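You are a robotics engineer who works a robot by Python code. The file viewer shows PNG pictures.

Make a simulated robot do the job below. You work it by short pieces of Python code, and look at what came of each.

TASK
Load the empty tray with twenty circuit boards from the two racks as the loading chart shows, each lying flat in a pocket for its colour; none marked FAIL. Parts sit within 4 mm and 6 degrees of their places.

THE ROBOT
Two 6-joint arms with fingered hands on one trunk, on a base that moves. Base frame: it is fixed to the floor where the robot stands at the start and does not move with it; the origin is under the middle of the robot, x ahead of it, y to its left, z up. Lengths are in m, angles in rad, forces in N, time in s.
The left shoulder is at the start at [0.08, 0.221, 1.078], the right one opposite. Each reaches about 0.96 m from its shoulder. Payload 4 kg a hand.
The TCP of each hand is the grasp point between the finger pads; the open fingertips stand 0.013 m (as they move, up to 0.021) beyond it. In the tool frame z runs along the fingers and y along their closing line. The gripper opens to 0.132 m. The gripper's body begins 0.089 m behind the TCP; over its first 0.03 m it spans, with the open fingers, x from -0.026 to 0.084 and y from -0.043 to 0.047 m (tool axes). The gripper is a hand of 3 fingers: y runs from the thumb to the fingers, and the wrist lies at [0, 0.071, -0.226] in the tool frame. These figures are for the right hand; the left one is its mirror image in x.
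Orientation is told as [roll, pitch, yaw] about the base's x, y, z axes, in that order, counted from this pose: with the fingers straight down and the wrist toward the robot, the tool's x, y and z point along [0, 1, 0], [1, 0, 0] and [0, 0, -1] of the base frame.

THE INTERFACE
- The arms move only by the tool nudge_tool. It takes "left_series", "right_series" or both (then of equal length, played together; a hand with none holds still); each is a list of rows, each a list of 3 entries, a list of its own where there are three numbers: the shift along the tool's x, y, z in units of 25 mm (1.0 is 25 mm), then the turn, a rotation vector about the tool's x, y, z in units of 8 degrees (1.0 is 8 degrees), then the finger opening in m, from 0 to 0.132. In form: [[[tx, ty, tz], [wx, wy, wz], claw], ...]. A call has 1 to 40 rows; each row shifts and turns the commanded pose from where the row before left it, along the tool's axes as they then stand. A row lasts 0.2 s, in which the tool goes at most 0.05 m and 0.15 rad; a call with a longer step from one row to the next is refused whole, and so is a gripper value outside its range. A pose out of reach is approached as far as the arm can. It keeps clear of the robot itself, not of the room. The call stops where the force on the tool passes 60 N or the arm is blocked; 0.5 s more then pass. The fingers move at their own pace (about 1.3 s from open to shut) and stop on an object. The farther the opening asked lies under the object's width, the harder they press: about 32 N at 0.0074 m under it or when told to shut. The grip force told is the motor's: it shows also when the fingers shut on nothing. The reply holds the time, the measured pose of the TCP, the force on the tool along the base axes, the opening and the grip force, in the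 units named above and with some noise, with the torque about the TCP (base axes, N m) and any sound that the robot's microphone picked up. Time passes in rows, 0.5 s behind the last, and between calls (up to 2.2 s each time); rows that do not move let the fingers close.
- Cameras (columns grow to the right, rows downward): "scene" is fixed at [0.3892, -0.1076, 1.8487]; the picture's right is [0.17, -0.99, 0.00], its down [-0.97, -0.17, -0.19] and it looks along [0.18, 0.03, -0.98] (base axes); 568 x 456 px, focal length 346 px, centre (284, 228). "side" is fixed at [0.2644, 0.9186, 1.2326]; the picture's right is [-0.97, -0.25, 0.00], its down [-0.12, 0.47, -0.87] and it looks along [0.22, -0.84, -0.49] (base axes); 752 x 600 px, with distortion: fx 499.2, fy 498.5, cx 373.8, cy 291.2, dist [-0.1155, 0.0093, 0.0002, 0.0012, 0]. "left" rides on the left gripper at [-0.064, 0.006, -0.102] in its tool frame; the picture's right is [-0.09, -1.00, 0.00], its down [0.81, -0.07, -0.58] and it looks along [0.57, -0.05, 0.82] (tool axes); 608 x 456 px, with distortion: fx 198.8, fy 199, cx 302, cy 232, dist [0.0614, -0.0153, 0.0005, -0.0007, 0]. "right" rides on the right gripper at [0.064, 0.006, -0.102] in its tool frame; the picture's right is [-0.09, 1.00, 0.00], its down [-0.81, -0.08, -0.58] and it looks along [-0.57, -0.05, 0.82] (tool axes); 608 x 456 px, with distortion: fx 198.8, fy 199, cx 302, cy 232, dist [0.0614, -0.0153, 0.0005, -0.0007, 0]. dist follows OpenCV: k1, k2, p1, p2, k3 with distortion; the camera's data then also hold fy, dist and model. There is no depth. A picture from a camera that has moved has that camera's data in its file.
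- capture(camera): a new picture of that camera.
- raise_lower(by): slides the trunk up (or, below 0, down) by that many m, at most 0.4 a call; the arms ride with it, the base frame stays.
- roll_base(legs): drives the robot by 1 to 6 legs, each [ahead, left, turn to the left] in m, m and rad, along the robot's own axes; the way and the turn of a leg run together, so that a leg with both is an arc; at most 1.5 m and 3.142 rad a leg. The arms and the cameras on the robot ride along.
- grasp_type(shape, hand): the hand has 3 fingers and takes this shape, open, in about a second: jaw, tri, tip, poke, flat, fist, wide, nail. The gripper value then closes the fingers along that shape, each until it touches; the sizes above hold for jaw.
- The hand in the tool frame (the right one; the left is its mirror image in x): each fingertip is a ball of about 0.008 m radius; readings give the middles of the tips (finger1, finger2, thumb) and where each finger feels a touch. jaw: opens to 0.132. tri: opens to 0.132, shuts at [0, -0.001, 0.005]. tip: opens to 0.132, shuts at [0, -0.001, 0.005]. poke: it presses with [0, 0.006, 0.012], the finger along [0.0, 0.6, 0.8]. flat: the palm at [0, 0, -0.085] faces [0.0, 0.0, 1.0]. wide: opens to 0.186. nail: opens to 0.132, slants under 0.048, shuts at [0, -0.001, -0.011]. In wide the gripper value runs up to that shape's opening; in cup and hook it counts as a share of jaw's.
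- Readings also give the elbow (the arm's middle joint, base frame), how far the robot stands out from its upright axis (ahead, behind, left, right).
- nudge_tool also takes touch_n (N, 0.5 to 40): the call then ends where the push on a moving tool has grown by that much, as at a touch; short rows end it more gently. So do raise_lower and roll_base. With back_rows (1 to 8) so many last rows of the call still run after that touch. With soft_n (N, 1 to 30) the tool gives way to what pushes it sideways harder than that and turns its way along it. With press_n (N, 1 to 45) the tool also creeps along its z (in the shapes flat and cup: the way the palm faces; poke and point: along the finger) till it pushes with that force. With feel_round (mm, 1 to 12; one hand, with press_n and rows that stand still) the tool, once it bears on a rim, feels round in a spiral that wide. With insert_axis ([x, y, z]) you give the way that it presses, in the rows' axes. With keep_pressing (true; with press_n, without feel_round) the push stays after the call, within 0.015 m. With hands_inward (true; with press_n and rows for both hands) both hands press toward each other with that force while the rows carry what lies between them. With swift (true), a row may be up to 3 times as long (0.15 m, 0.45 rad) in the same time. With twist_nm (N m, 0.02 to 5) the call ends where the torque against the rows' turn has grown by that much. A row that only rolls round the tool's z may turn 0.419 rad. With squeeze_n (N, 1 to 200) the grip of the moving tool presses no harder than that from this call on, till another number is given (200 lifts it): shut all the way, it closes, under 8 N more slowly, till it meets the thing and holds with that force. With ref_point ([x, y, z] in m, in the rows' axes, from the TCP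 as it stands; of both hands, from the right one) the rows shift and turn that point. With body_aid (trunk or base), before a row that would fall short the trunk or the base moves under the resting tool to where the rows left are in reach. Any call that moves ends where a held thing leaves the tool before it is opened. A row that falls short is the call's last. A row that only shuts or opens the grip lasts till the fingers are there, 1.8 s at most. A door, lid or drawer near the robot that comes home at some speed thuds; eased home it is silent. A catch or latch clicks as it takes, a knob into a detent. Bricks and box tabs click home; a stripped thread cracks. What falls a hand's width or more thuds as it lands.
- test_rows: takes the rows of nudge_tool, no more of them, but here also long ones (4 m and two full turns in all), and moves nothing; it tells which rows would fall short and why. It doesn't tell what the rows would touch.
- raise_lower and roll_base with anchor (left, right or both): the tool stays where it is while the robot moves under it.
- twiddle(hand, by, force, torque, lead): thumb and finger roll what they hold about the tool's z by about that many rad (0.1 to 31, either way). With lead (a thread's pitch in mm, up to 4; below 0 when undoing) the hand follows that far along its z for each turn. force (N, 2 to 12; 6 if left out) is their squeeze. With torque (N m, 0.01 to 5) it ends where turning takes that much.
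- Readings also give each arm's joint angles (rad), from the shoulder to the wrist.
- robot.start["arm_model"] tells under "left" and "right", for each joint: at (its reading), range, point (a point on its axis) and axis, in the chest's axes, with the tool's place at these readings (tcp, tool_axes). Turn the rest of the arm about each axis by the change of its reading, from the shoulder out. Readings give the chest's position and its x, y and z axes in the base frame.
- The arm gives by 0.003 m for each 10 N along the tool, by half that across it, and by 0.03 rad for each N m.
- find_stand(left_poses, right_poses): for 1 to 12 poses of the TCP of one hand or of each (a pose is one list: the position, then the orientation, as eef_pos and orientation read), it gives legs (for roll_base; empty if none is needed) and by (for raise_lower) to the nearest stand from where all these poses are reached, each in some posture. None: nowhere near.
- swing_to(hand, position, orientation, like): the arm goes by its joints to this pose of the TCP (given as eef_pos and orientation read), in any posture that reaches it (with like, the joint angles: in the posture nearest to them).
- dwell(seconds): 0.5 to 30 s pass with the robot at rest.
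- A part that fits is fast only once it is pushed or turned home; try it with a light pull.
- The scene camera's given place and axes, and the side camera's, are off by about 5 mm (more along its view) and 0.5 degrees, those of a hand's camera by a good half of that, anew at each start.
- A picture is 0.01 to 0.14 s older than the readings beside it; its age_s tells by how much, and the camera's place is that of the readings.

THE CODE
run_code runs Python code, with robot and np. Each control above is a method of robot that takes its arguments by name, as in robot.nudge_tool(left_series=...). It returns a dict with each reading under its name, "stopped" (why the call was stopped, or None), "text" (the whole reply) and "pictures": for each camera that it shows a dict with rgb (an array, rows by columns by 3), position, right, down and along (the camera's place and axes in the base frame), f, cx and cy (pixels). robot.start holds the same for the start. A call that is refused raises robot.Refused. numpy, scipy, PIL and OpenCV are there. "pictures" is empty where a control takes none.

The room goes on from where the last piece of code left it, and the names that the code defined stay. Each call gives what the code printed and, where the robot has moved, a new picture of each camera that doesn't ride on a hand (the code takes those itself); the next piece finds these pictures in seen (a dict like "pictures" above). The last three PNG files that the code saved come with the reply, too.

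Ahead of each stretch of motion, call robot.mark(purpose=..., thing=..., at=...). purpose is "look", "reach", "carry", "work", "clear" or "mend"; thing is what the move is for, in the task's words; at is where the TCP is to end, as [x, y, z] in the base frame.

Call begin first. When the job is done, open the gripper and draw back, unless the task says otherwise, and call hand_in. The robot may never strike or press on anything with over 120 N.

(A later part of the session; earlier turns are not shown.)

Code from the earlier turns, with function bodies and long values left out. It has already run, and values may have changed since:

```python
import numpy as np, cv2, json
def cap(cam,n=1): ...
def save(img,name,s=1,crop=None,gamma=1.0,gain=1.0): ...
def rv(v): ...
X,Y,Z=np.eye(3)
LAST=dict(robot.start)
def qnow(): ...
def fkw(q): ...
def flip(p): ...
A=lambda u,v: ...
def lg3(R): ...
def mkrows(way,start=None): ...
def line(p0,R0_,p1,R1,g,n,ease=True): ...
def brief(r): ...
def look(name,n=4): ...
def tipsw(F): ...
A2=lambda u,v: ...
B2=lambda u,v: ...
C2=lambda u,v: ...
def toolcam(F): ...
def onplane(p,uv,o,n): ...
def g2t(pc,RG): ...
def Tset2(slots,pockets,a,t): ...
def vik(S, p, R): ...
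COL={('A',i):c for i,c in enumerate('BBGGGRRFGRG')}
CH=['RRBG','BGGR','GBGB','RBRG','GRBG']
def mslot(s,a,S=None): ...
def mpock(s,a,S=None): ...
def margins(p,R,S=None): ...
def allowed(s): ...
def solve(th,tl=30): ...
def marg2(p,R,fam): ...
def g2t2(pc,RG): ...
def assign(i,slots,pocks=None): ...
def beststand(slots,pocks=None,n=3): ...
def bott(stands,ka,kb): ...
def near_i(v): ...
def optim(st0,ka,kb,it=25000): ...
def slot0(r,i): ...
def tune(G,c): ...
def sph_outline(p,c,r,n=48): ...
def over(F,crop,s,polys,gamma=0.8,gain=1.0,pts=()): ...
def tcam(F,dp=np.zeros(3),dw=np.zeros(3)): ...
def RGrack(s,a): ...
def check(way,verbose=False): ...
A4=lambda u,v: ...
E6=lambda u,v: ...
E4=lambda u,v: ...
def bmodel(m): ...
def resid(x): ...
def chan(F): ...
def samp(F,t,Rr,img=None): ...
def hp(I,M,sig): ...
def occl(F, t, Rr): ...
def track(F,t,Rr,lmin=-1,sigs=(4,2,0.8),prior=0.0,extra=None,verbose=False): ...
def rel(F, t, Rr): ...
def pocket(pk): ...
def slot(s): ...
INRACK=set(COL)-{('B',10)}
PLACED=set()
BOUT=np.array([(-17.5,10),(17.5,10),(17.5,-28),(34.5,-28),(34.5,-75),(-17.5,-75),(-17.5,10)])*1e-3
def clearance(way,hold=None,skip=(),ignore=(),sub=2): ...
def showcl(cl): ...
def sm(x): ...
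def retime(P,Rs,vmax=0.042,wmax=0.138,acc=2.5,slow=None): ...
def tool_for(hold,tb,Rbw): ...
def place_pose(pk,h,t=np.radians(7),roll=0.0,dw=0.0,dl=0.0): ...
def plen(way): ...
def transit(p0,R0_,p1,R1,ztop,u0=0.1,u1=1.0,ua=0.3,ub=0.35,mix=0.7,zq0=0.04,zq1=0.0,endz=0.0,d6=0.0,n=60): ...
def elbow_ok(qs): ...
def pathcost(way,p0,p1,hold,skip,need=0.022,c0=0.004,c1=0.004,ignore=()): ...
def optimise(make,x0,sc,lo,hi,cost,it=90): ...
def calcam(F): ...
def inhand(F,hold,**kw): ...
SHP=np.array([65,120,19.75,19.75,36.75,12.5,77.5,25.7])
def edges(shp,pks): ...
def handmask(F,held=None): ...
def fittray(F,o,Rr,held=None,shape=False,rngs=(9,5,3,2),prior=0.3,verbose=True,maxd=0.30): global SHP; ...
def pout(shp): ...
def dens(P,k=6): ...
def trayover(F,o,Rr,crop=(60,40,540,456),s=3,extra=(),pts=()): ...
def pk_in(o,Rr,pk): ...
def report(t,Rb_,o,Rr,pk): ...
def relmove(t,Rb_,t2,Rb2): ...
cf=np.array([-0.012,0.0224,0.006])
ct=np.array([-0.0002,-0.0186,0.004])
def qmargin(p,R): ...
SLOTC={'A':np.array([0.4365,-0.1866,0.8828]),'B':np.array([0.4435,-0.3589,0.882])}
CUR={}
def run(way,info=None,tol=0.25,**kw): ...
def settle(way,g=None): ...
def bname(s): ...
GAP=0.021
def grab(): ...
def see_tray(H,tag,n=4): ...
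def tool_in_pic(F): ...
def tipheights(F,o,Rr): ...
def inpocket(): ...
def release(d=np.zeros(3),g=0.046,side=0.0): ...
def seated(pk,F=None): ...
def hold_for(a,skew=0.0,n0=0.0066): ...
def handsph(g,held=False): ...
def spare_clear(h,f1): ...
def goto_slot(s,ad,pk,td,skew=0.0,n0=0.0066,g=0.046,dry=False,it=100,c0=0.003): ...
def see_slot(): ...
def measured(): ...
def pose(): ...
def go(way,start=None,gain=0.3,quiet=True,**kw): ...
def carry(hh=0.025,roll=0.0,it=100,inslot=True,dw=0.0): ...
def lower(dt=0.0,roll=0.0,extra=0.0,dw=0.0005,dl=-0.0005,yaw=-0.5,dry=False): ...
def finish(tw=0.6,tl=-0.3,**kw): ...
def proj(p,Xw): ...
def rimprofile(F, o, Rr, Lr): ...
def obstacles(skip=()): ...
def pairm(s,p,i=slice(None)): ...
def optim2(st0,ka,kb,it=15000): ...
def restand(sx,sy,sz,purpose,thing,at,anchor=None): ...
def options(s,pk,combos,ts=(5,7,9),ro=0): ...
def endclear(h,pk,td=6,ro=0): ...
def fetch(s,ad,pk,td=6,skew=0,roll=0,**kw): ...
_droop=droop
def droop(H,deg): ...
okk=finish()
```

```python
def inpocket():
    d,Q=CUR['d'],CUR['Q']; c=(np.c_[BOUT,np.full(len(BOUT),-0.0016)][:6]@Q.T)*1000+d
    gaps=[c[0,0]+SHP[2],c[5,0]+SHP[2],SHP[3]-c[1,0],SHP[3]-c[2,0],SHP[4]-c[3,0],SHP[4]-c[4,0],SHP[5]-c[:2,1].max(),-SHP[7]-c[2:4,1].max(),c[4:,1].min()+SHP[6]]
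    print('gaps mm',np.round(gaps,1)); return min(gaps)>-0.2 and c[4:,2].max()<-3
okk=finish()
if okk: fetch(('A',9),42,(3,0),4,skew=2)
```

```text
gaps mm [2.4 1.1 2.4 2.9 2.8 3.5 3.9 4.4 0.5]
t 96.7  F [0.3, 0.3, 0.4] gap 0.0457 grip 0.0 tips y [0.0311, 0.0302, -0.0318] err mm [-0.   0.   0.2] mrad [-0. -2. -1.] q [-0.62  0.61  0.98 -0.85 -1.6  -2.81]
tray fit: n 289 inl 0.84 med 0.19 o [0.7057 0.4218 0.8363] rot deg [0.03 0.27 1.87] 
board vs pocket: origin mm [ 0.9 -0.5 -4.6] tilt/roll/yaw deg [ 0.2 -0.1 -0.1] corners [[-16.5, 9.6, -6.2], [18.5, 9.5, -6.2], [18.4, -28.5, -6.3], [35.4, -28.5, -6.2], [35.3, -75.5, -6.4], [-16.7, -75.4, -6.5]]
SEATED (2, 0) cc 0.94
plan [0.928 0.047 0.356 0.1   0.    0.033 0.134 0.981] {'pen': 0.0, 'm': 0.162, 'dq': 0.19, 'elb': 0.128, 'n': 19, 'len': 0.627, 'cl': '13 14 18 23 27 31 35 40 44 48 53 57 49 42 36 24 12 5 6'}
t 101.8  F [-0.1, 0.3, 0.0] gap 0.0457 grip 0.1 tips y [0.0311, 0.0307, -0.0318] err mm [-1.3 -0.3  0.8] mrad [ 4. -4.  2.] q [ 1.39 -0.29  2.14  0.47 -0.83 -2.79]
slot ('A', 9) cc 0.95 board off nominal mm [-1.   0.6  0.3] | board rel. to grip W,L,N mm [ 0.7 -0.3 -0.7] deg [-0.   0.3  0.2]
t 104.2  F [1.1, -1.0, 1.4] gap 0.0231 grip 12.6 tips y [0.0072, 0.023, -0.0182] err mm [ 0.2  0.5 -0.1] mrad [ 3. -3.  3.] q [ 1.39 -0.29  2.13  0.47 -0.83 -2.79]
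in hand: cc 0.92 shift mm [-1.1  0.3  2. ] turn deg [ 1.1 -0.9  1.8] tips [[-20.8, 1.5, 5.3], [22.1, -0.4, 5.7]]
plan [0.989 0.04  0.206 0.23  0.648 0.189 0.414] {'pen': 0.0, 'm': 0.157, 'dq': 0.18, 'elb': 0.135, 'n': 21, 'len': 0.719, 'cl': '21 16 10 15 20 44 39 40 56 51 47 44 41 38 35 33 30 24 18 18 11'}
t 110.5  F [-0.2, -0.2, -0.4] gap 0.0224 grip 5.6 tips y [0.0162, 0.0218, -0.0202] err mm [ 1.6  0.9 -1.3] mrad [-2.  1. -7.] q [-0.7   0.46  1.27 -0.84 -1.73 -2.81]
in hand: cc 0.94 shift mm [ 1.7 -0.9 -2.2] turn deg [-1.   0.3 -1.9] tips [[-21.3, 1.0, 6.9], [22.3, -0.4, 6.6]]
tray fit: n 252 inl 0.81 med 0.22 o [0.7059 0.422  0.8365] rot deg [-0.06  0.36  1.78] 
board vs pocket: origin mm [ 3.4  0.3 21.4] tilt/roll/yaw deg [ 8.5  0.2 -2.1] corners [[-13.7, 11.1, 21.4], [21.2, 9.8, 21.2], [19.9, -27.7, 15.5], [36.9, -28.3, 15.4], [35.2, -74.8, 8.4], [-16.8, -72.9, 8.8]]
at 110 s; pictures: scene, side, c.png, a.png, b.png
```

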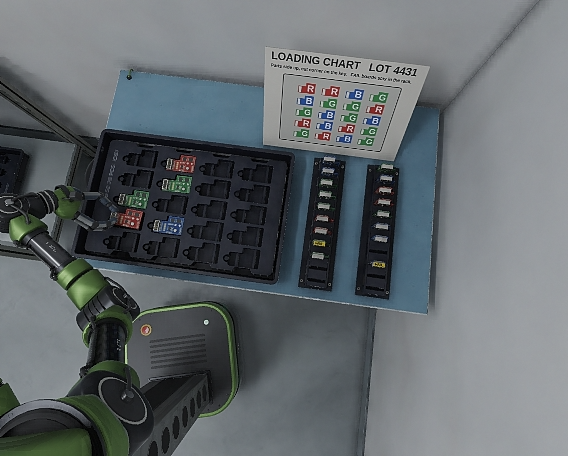

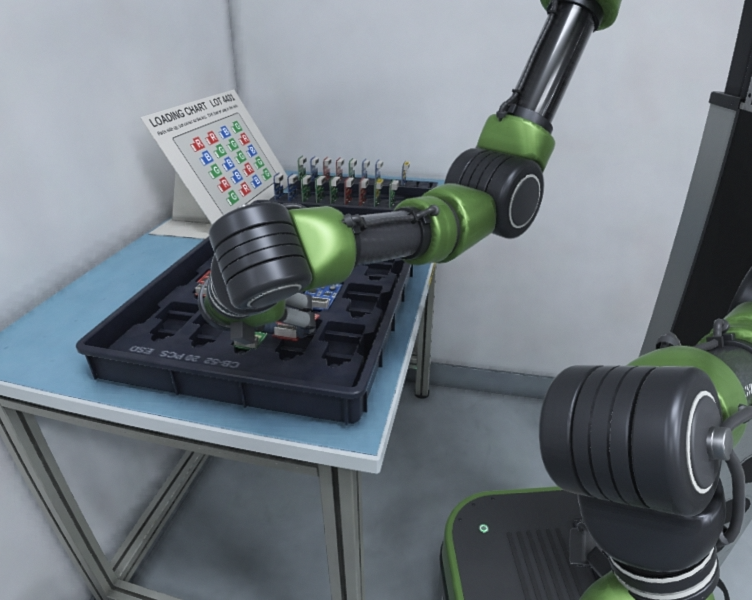

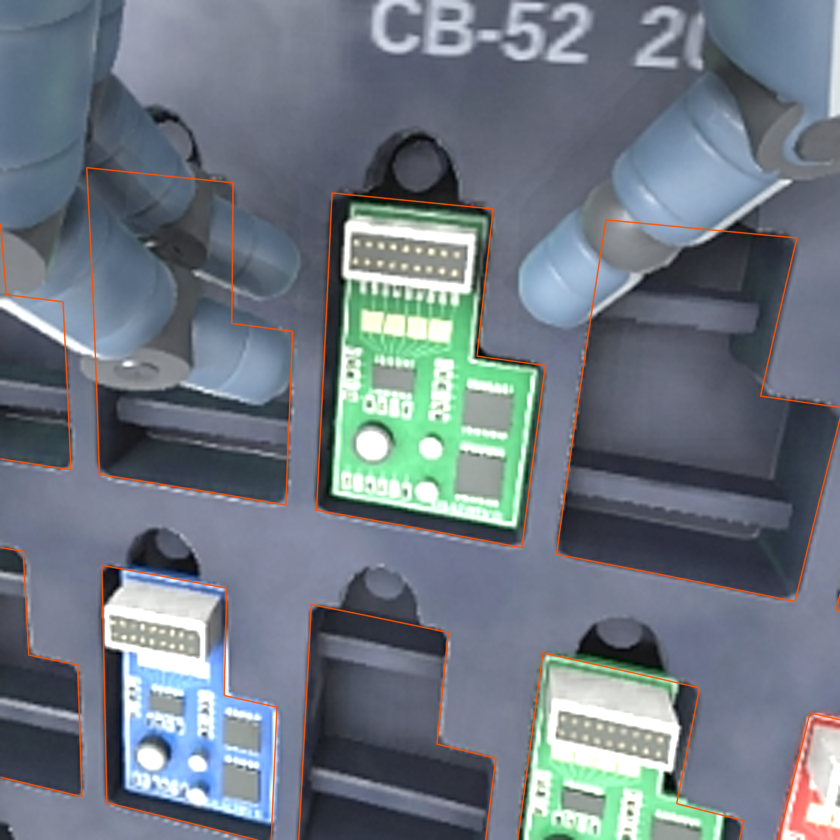

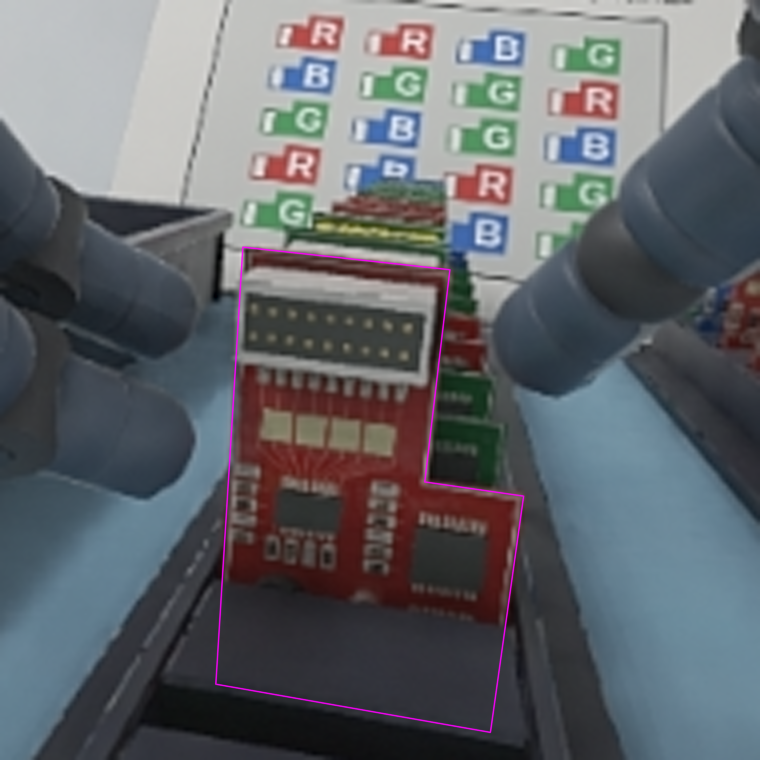

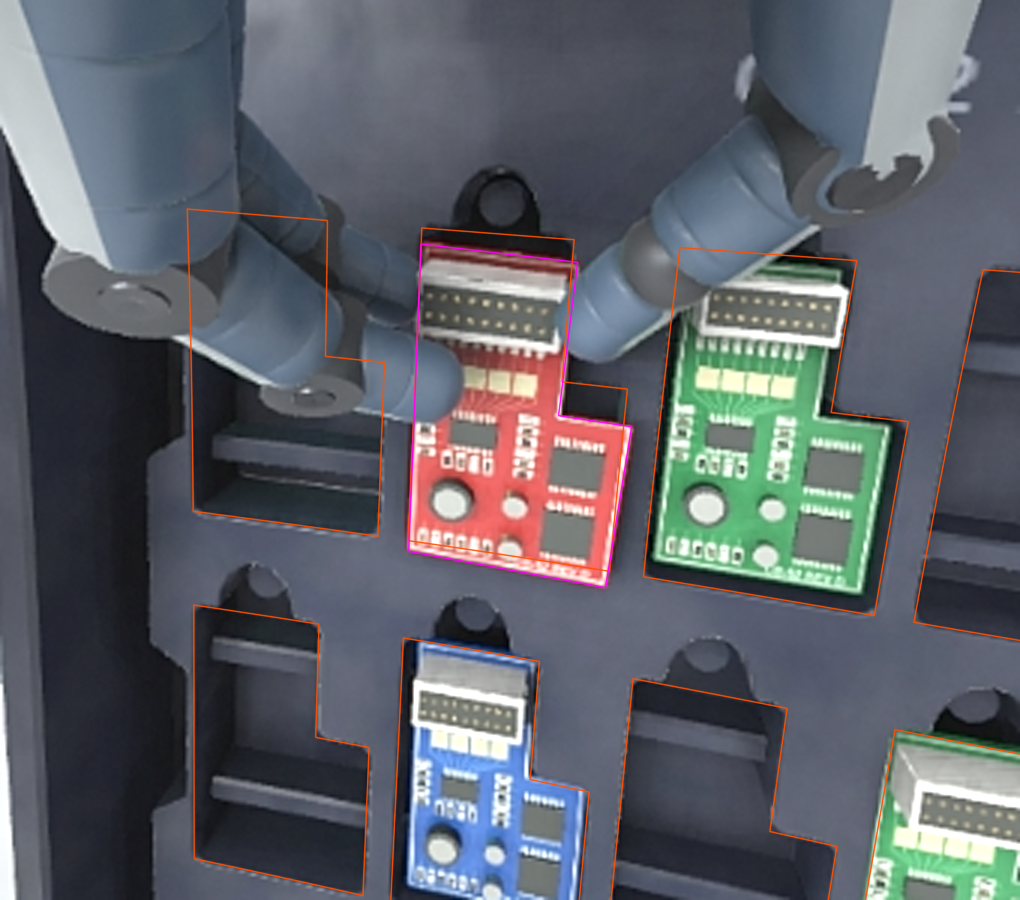

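```python
def fetch(s,ad,pk,td=4,skew=0,roll=0,**kw):
    goto_slot(s,ad,pk,td,skew=skew,**kw)
    assert grab(),'grip doubtful'
    h=CUR['h']; CUR['H']=(h[0]+h[1]@np.array([0.0002,-0.0003,-0.0002]),h[1]@rv(np.radians([0.5,-0.3*skew,0])))
    carry(roll=np.radians(roll),hh=0.024+roll*0.0008)
lower(dl=0.0003,yaw=-0.3); okk=finish()
for sk in (0,-2):
  for ro in (0,2,3.5,5): print(sk,ro,endclear(hold_for(np.radians(46),np.radians(sk)),(4,0),5,ro))
options(('A',8),(4,0),[(42,-2),(46,-2),(46,0)],ts=(4,6),ro=3)
```

```text
move mm [ -3.1   0.  -17.5] turn [ 0.  -0.3  1.7] final h 3.8 tilt 7.7
t 112.2  F [-0.1, -0.5, 0.1] gap 0.0217 grip 8.4 tips y [0.0126, 0.0216, -0.0183] err mm [ 2.5 -0.3 -1.1] mrad [-3.  1.  0.] q [-0.71  0.44  1.26 -0.84 -1.69 -2.8 ]
in hand: cc 0.95 shift mm [-1.  -0.3  0.1] turn deg [-1.3 -1.   0.5] tips [[-20.0, 0.9, 6.7], [21.4, 0.8, 6.7]]
tray fit: n 231 inl 0.84 med 0.20 o [0.7055 0.4223 0.8373] rot deg [-0.03  0.38  1.86] 
board vs pocket: origin mm [-0.9 -0.8  3.5] tilt/roll/yaw deg [ 7.1 -1.1  0.4] corners [[-18.4, 9.3, 2.8], [16.6, 9.4, 3.4], [16.9, -28.3, -1.3], [33.8, -28.2, -1.0], [34.2, -74.8, -6.8], [-17.8, -75.1, -7.8]]
gaps mm [1.5 2.1 3.3 3.  2.9 2.6 2.8 2.7 2.1]
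t 114.3  F [0.4, -0.2, 0.8] gap 0.0472 grip 0.1 tips y [0.0299, 0.0311, -0.0335] err mm [ 1.8 -0.7 -0. ] mrad [-3.  1.  0.] q [-0.71  0.44  1.28 -0.84 -1.7  -2.82]
tray fit: n 248 inl 0.88 med 0.18 o [0.7059 0.4215 0.8358] rot deg [-0.13  0.29  1.87] 
board vs pocket: origin mm [ 0.6  0.5 -4.1] tilt/roll/yaw deg [0.3 0.2 1.6] corners [[-17.1, 10.0, -5.6], [17.9, 11.0, -5.7], [18.9, -27.0, -5.9], [35.9, -26.5, -6.0], [37.2, -73.5, -6.2], [-14.8, -74.9, -6.1]]
SEATED (3, 0) cc 0.93
0 0 [(2.7, (15, 'rim near')), (2.5, (15, 'rim near'))]
0 2 [(4.0, (15, 'rim near')), (4.1, (15, 'rim near'))]
0 3.5 [(5.1, (15, 'rim near')), (5.3, (15, 'rim near'))]
0 5 [(6.2, (15, 'rim near')), (6.5, (15, 'rim near'))]
-2 0 [(3.8, (15, 'rim near')), (3.9, (15, 'rim near'))]
-2 2 [(5.2, (15, 'rim near')), (5.5, (15, 'rim near'))]
-2 3.5 [(6.3, (15, 'rim near')), (6.7, (15, 'rim near'))]
-2 5 [(7.4, (15, 'rim near')), (7.7, (14, 'rim near'))]
('A', 8) (4, 0) a 42 skew -2 slot 0.24 pocket {4: 0.15, 6: 0.15}
('A', 8) (4, 0) a 46 skew -2 slot 0.18 pocket {4: 0.16, 6: 0.17}
('A', 8) (4, 0) a 46 skew 0 slot 0.24 pocket {4: 0.17, 6: 0.18}
at 114 s; pictures: scene, side, c.png
```

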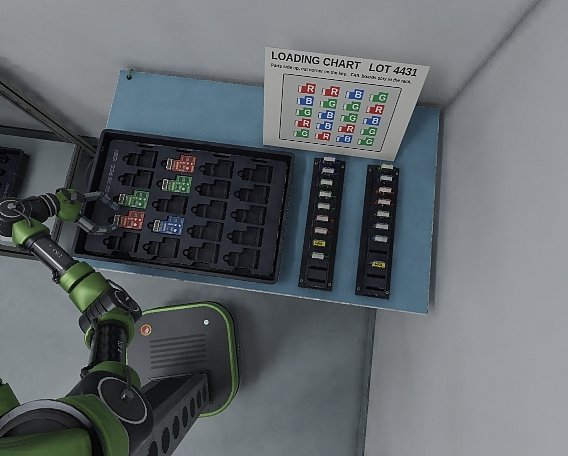

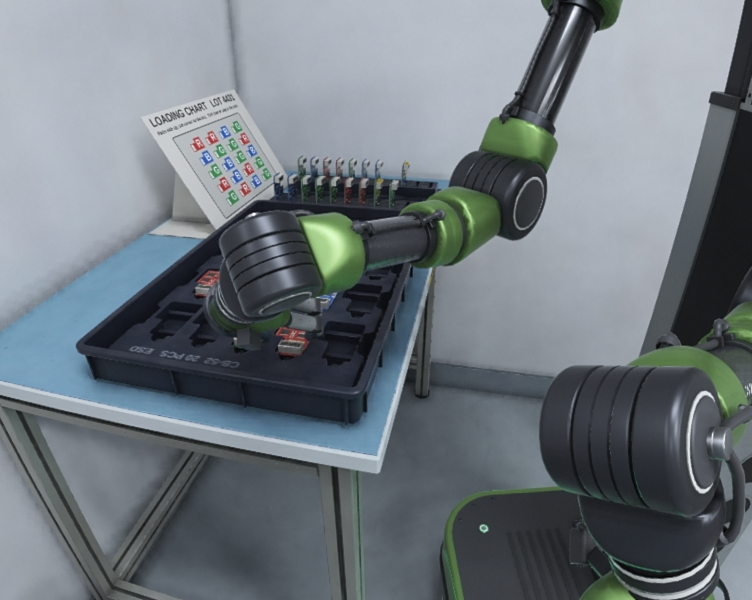

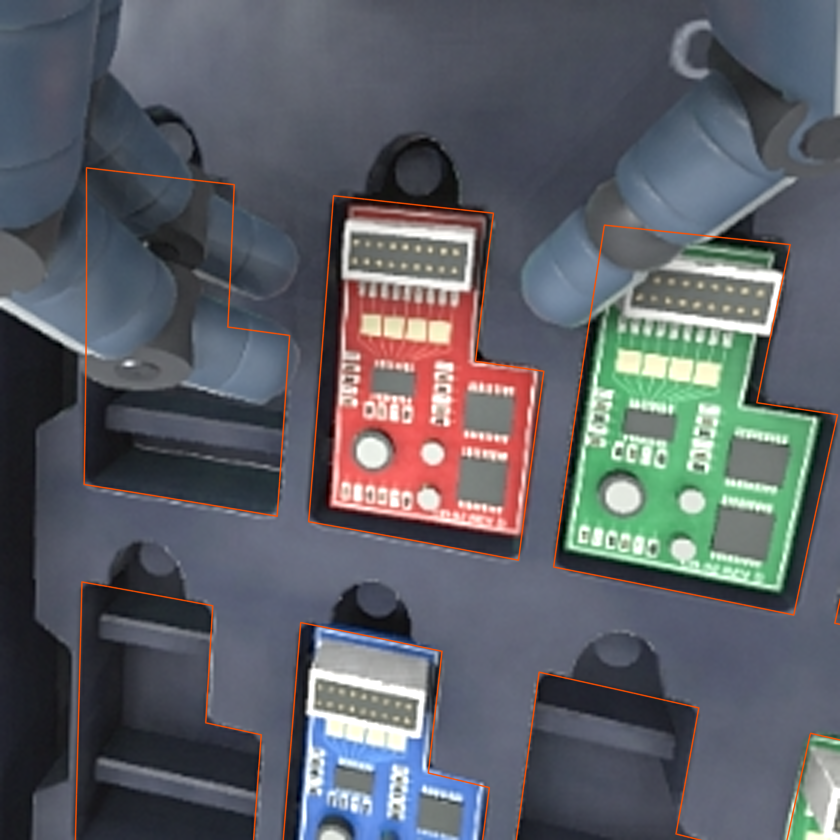

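```python
def place(roll=0.0,dl=0.0,**kw):
    lower(roll=np.radians(roll),dw=0.0007,dl=dl,yaw=-0.7,**kw)
    near=CUR['pk'][0]==4
    return finish(tw=0.2,tl=-0.3,**(dict(g=0.040,side=0.0015) if near else {}))
fetch(('A',8),46,(4,0),4,skew=0,roll=2)
```

```text
plan [0.922 0.045 0.309 0.188 0.    0.06  0.256 0.995] {'pen': 0.0, 'm': 0.166, 'dq': 0.17, 'elb': 0.134, 'n': 19, 'len': 0.61, 'cl': '15 17 22 23 31 35 40 44 48 52 56 59 47 43 35 21 12 5 6'}
t 119.7  F [-0.6, 0.9, -0.1] gap 0.0472 grip 0.1 tips y [0.0299, 0.0311, -0.0335] err mm [ 1.3  0.1 -1.2] mrad [-1.  3.  1.] q [ 1.31 -0.25  2.06  0.48 -0.75 -2.76]
slot ('A', 8) cc 0.95 board off nominal mm [-0.2 -0.1  0.5] | board rel. to grip W,L,N mm [0.3 1.3 2.9] deg [ 0.7  0.5 -0. ]
t 122.0  F [0.7, -0.3, 0.2] gap 0.0243 grip 15.8 tips y [0.0089, 0.0223, -0.0181] err mm [ 1.6 -0.4 -1.7] mrad [ 3. -0.  2.] q [ 1.33 -0.25  2.06  0.54 -0.75 -2.8 ]
in hand: cc 0.93 shift mm [-0.7  1.   1. ] turn deg [ 1.1 -1.1  1.2] tips [[-20.4, 0.3, 6.9], [21.7, -0.5, 6.5]]
plan [0.986 0.049 0.12  0.336 1.    0.214 0.306] {'pen': 0.0, 'm': 0.151, 'dq': 0.13, 'elb': 0.14, 'n': 22, 'len': 0.762, 'cl': '22 17 14 15 17 34 42 43 61 61 57 53 50 46 43 40 36 32 23 18 17 10'}
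t 128.0  F [-0.2, 0.7, -0.3] gap 0.022 grip 5.0 tips y [0.0141, 0.0225, -0.0203] err mm [ 1.1  0.3 -0.2] mrad [-1. -2.  2.] q [-0.78  0.33  1.53 -0.77 -1.83 -2.82]
in hand: cc 0.94 shift mm [ 0.2  0.5 -1.5] turn deg [-0.5 -0.4  0. ] tips [[-21.7, -0.7, 8.6], [22.8, -1.1, 7.8]]
tray fit: n 147 inl 0.81 med 0.25 o [0.7066 0.4221 0.8353] rot deg [0.23 0.61 1.84] 
board vs pocket: origin mm [-0.1  1.3 23.1] tilt/roll/yaw deg [8.8 1.  0.2] corners [[-17.6, 11.3, 23.3], [17.4, 11.5, 22.7], [17.4, -26.1, 16.9], [34.4, -26.0, 16.6], [34.5, -72.5, 9.5], [-17.5, -72.7, 10.4]]
at 128 s; pictures: scene, side, a.png, b.png
```

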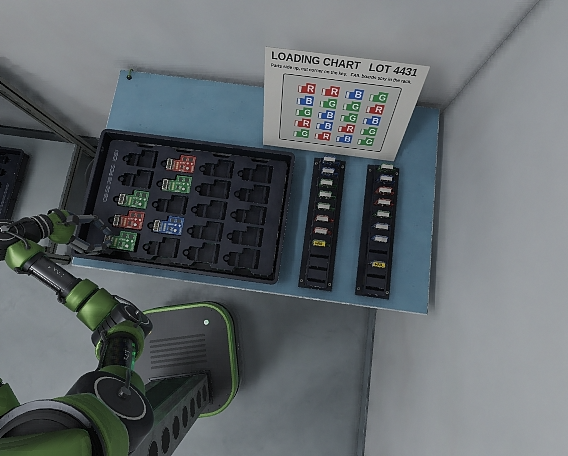

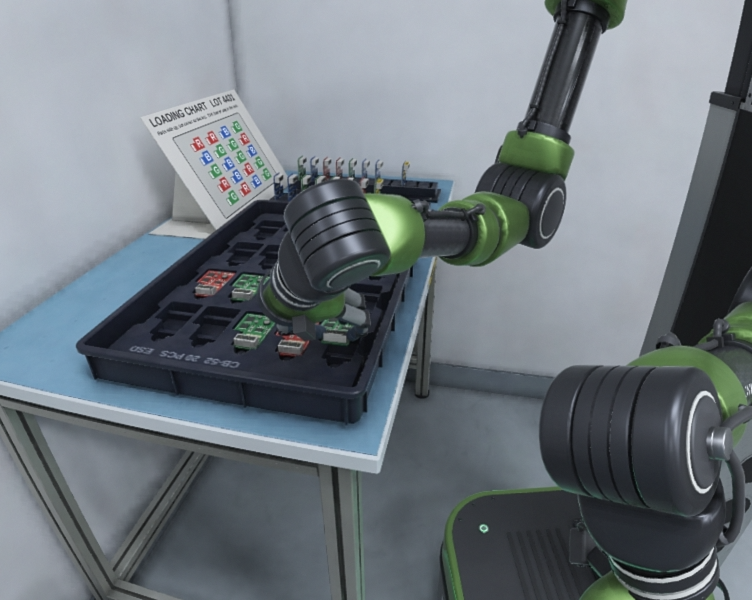

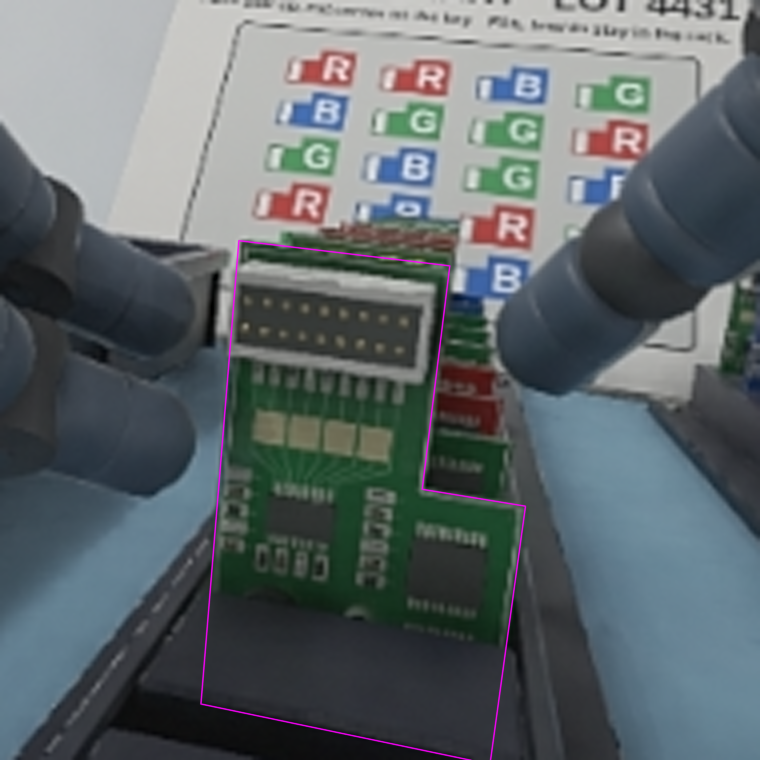

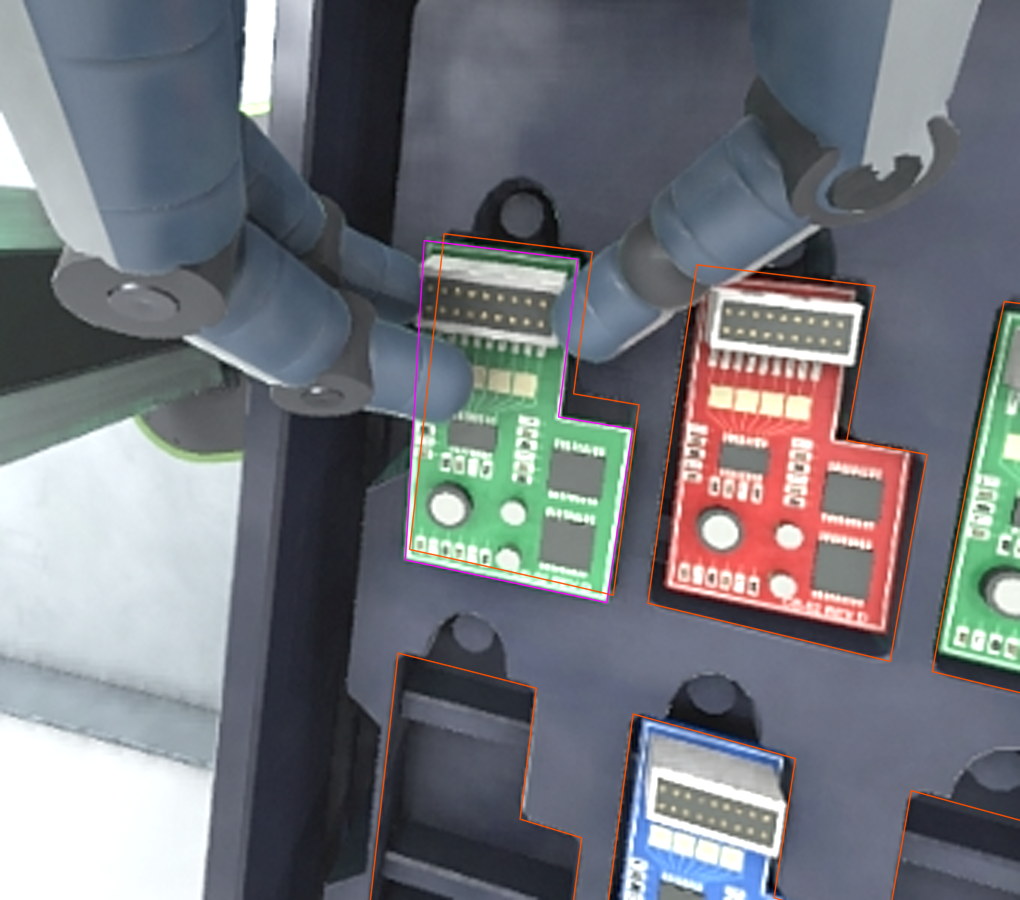

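```python
okk=place(roll=2)
```

```text
move mm [  0.8  -0.8 -20.3] turn [-0.   1.  -0.9] final h 2.7 tilt 5.7
t 129.7  F [0.6, -0.3, 1.3] gap 0.0229 grip 6.9 tips y [0.0147, 0.0225, -0.0203] err mm [ 1.5 -0.3 -0.4] mrad [ 1. -2. -1.] q [-0.77  0.33  1.47 -0.75 -1.8  -2.78]
in hand: cc 0.95 shift mm [-0.3 -0.5  0.3] turn deg [-2.9  0.1 -0.1] tips [[-21.5, -0.7, 8.2], [23.0, -1.0, 7.4]]
tray fit: n 116 inl 0.88 med 0.20 o [0.7056 0.4212 0.8356] rot deg [0.43 0.59 1.96] 
board vs pocket: origin mm [ 1.3 -0.2  2.9] tilt/roll/yaw deg [ 5.9  2.1 -1.2] corners [[-16.0, 10.3, 2.9], [18.9, 9.6, 1.6], [18.1, -28.2, -2.2], [35.1, -28.5, -2.9], [34.0, -75.2, -7.7], [-17.9, -74.3, -5.7]]
gaps mm [3.8 1.9 1.  1.8 1.7 2.8 2.  2.7 2. ]
t 131.8  F [-0.3, -0.4, 0.2] gap 0.0403 grip 0.0 tips y [0.0281, 0.028, -0.03] err mm [ 0.2  0.8 -0.4] mrad [ 1. -2. -1.] q [-0.77  0.34  1.49 -0.75 -1.82 -2.8 ]
tray fit: n 141 inl 0.89 med 0.20 o [0.7071 0.4205 0.8364] rot deg [0.3  0.59 1.78] 
board vs pocket: origin mm [-0.1  0.5 -6. ] tilt/roll/yaw deg [-0.3 -0.3  0.9] corners [[-17.8, 10.2, -7.7], [17.2, 10.8, -7.6], [17.8, -27.2, -7.4], [34.8, -27.0, -7.3], [35.5, -74.0, -7.1], [-16.5, -74.8, -7.3]]
SEATED (4, 0) cc 0.93
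at 132 s; pictures: scene, side, c.png
```

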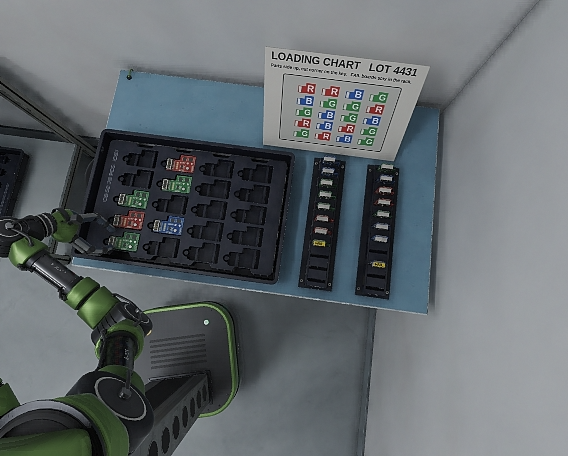

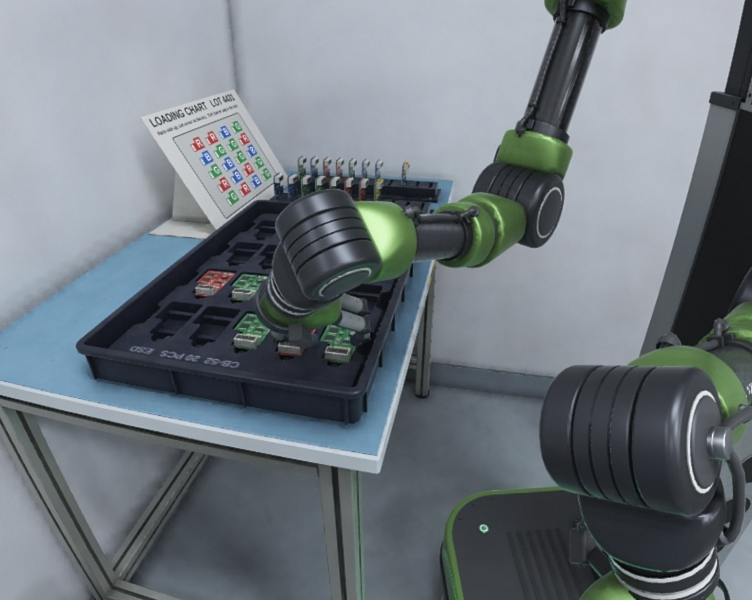

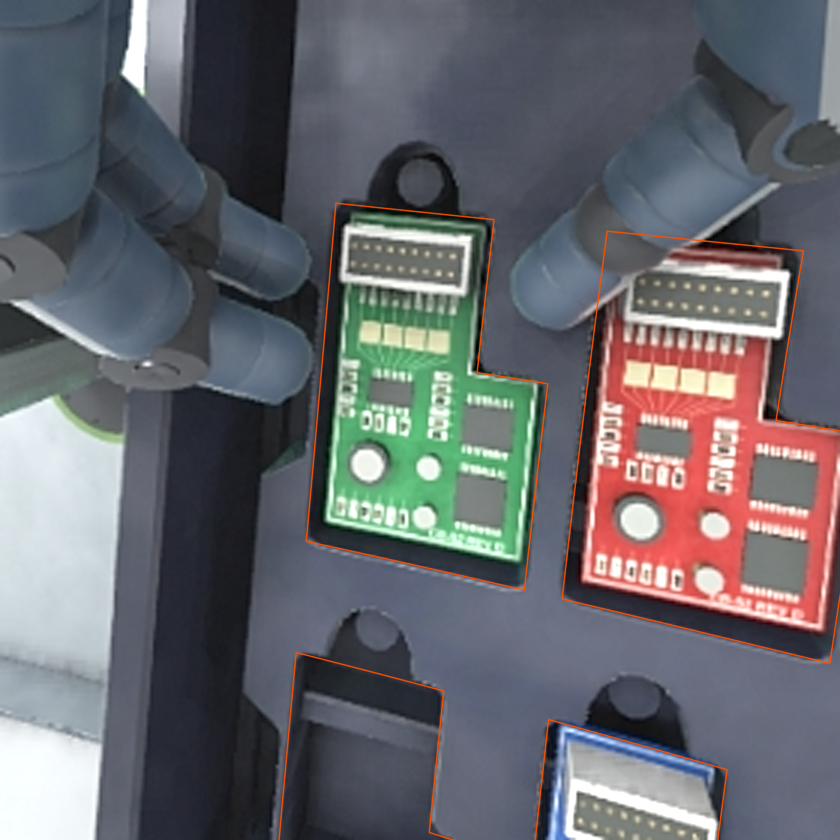

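```python
_fittray=fittray
def fittray(F,o,Rr,held=None,**kw):
    kw.setdefault('prior',2.5); Q=rv(np.radians([0.0,0.33,-0.05])); c=o+Rr@np.array([-0.13,-0.18,0])
    return _fittray(F,c+Q@(o-c),Q@Rr,held,**kw)
def goto_slot(s,ad,pk,td,skew=0.0,n0=0.0066,g=0.046,dry=False,it=100,c0=0.003):
    h=hold_for(np.radians(ad),np.radians(skew),n0); pg,Rg_=tool_for(h,*slot(s)); p,R=pose(); CUR.update(s=s,a=ad,pk=pk,t=td,h=h)
    assert COL[s]==CH[pk[0]][pk[1]] and pk not in PLACED and s in INRACK
    g0=0.040 if LAST['right_finger_gap']<0.043 else g
    def make(x):
        w=transit(pg,Rg_,p,R,x[0],u0=x[1],ua=x[2],ub=x[3],mix=x[4],d6=x[5],endz=x[6],u1=x[7],zq0=0.025,zq1=0.0)
        return [(a,b,g0 if i<5 else g) for i,(a,b) in enumerate(w[:-1][::-1]+[(pg,Rg_)])]
    way,info=optimise(make,[0.945,0.08,0.3,0.3,0.3,0.12,0.3,0.97],[0.012,0.03,0.05,0.06,0.15,0.05,0.2,0.03],[0.91,0.04,0.1,0.1,0.0,-0.1,0,0.85],[1.04,0.28,0.5,0.8,1.0,0.4,1,1],lambda w:pathcost(w,p,pg,None,(),c0=c0,c1=0.004,need=0.02),it)
    if dry: return way,info
    robot.mark(purpose='reach',thing=bname(s),at=pg.round(4).tolist())
    run(settle(way),info); return see_slot()
goto_slot(('A',6),62,(0,0),5,skew=8,n0=0.006,it=140);
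S3=cap('scene',10); save(S3['rgb'],'b.png',14,(285,205,355,275))
```

```text
plan [ 0.932  0.04   0.5    0.158  0.    -0.059  0.217  1.   ] {'pen': 0.0, 'm': 0.183, 'dq': 0.16, 'elb': 0.113, 'n': 20, 'len': 0.611, 'cl': '14 17 24 24 37 42 48 53 56 57 58 58 58 49 34 26 18 11 6 5'}
t 137.5  F [0.0, 1.0, 0.1] gap 0.045 grip 0.1 tips y [0.0311, 0.0309, -0.0317] err mm [-0.7 -0.2  1.1] mrad [ 1.  1. -1.] q [ 1.12 -0.24  1.9   0.25 -0.29 -2.31]
FAIL board off nominal [-1.6 -0.7  0.5]
slot ('A', 6) cc 0.93 board off nominal mm [-1.6 -0.7  0.5] | board rel. to grip W,L,N mm [-0.  -1.3  0.9] deg [0.6 1.  0.3]
at 137 s; pictures: scene, side, a.png, b.png
```

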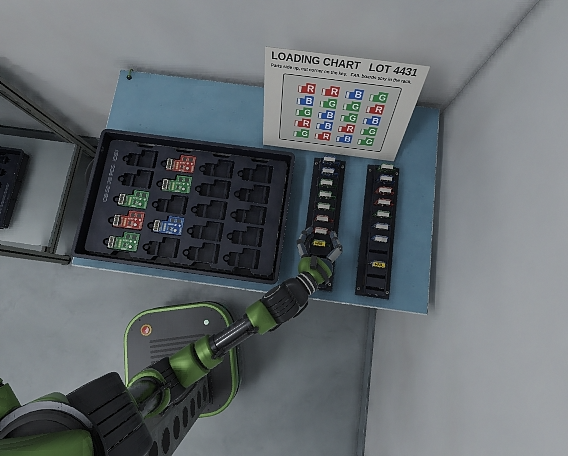

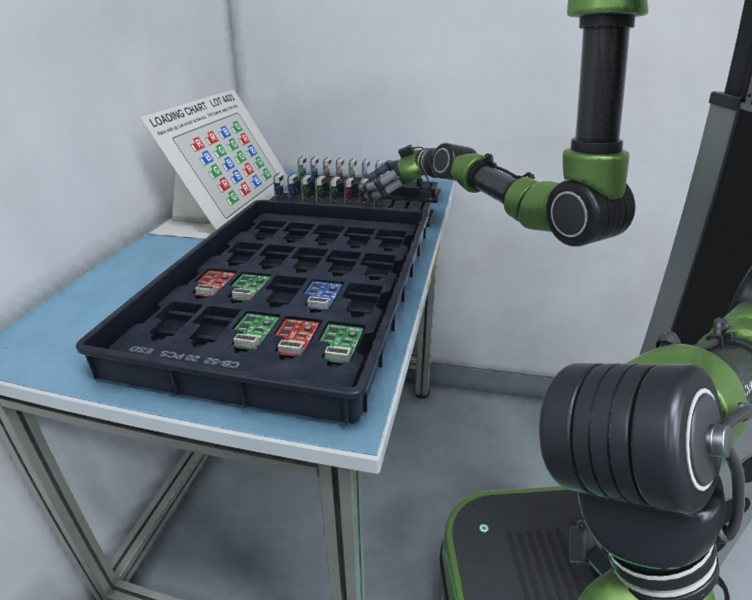

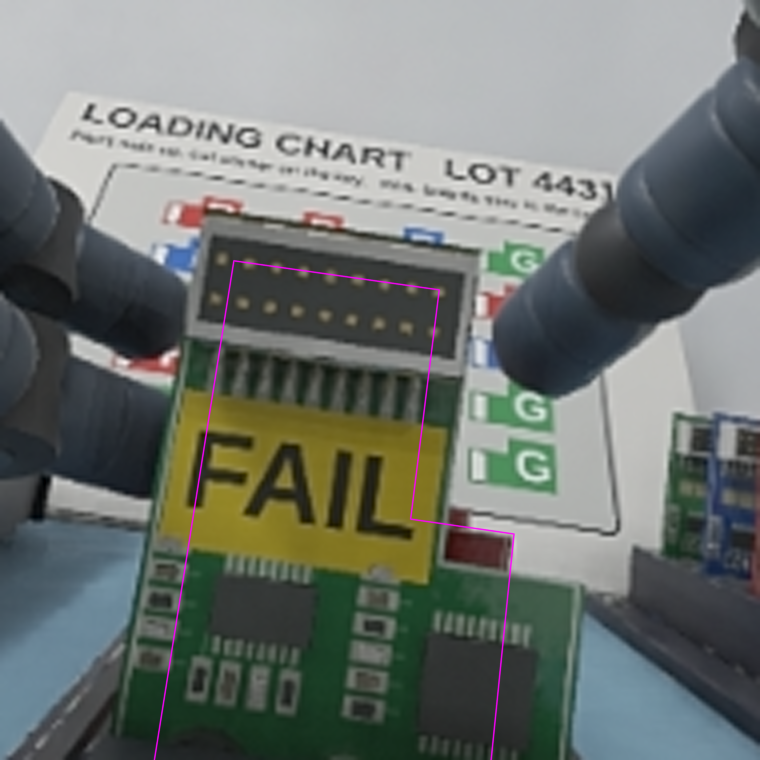

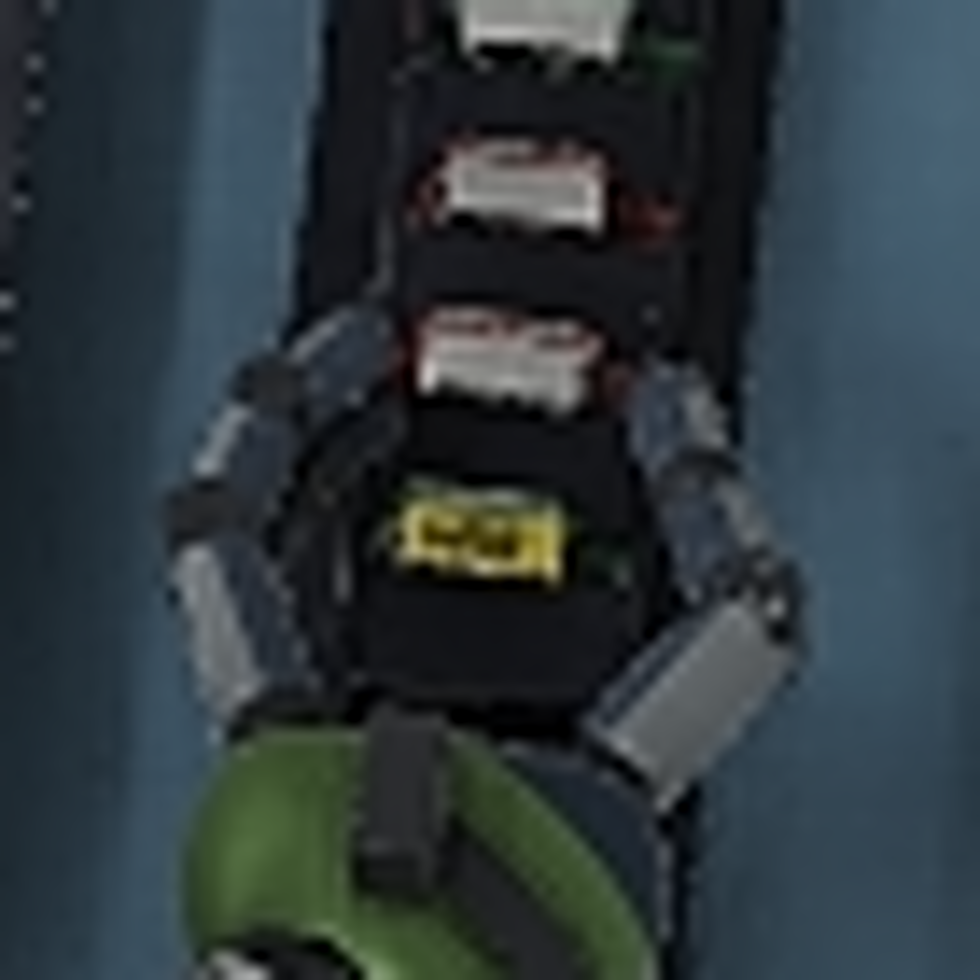

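```python
h=CUR['h']; p,R=pose(); p2=p+R@(h[1]@np.array([-0.0003,-0.0013,0.0006]))
r=go([(p+(p2-p)*0.7,R,0.040),(p2,R,0.035),(p2,R,0.031),(p2,R,0.025)],squeeze_n=2.5); print(r.get('right_touch'))
tc=r.get('right_touch'); assert tc[0] is None and tc[1] is not None and tc[2] is not None and r['right_finger_gap']>0.0255
robot.mark(purpose='carry',thing='red circuit board to its pocket (row 1 from the far side, column 1 from the left)',at=[0.712,0.42,0.856])
p,R=pose()
r=go([(p+np.array([0,0,dz]),R,0.025) for dz in (0.003,0.011,0.024,0.039,0.051,0.056)],squeeze_n=2.5); INRACK.discard(('A',6))
F=look('uA6',4); H,t,Rb_,cc=inhand(F,(h[0]+h[1][:,0]*0.001,h[1]),lmin=-0.05,prior=0.5); CUR.update(H=(H[0],H[1]@rv(np.radians([0,-2,1]))),cc=cc)
save(F['rgb'],'a.png',3,(200,170,410,440),gamma=0.8)
tp=(np.array([cf,ct])-H[0])@H[1]*1000; assert cc>0.8 and tp[:,2].max()<10.3
carry(hh=0.026,inslot=False);
```

```text
t 140.0  F [-0.1, 0.1, 0.9] gap 0.027 grip 2.1 tips y [0.0196, 0.0222, -0.0224] err mm [0.6 0.8 0.7] mrad [-1. -3. -1.] q [ 1.12 -0.25  1.9   0.26 -0.28 -2.32]
[None, [-0.0097, 0.0157, 0.0066], [-0.002, -0.0139, 0.0022]]
t 141.7  F [0.2, -0.8, -0.3] gap 0.0273 grip 2.2 tips y [0.0196, 0.0222, -0.0224] err mm [-1.1  0.6 -1.1] mrad [ 1.  1. -2.] q [ 1.12 -0.24  2.05  0.17 -0.44 -2.22]
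in hand: cc 0.90 shift mm [ 0.1 -0.3 -0.2] turn deg [-0.9 -1.7 -0.7] tips [[-22.0, 0.1, 4.0], [24.2, 0.3, 8.3]]
plan [0.996 0.    0.308 0.358 0.    0.042 0.012] {'pen': 0.0, 'm': 0.173, 'dq': 0.19, 'elb': 0.134, 'n': 18, 'len': 0.647, 'cl': '15 14 20 42 57 61 78 79 74 69 62 56 48 40 30 17 15 11'}
t 146.9  F [0.3, -0.3, -0.2] gap 0.0227 grip 6.6 tips y [0.0152, 0.0226, -0.0197] err mm [-0.5  0.5 -0.5] mrad [-0.  2. -2.] q [-0.38  0.67  1.06 -0.55 -1.26 -2.83]
in hand: cc 0.92 shift mm [-0.3 -0.2 -1.2] turn deg [-0.6  1.1 -0.6] tips [[-22.1, 0.2, 5.3], [22.0, 0.1, 9.8]]
tray fit: n 128 inl 0.82 med 0.24 o [0.7056 0.4217 0.8373] rot deg [0.16 0.36 2.  ] 
board vs pocket: origin mm [-0.4  0.6 23.6] tilt/roll/yaw deg [ 9.9  0.8 -0.6] corners [[-17.8, 10.9, 24.0], [17.2, 10.5, 23.5], [16.8, -26.9, 17.0], [33.8, -27.1, 16.7], [33.2, -73.4, 8.7], [-18.8, -72.9, 9.4]]
at 147 s; pictures: scene, side, a.png, b.png
```

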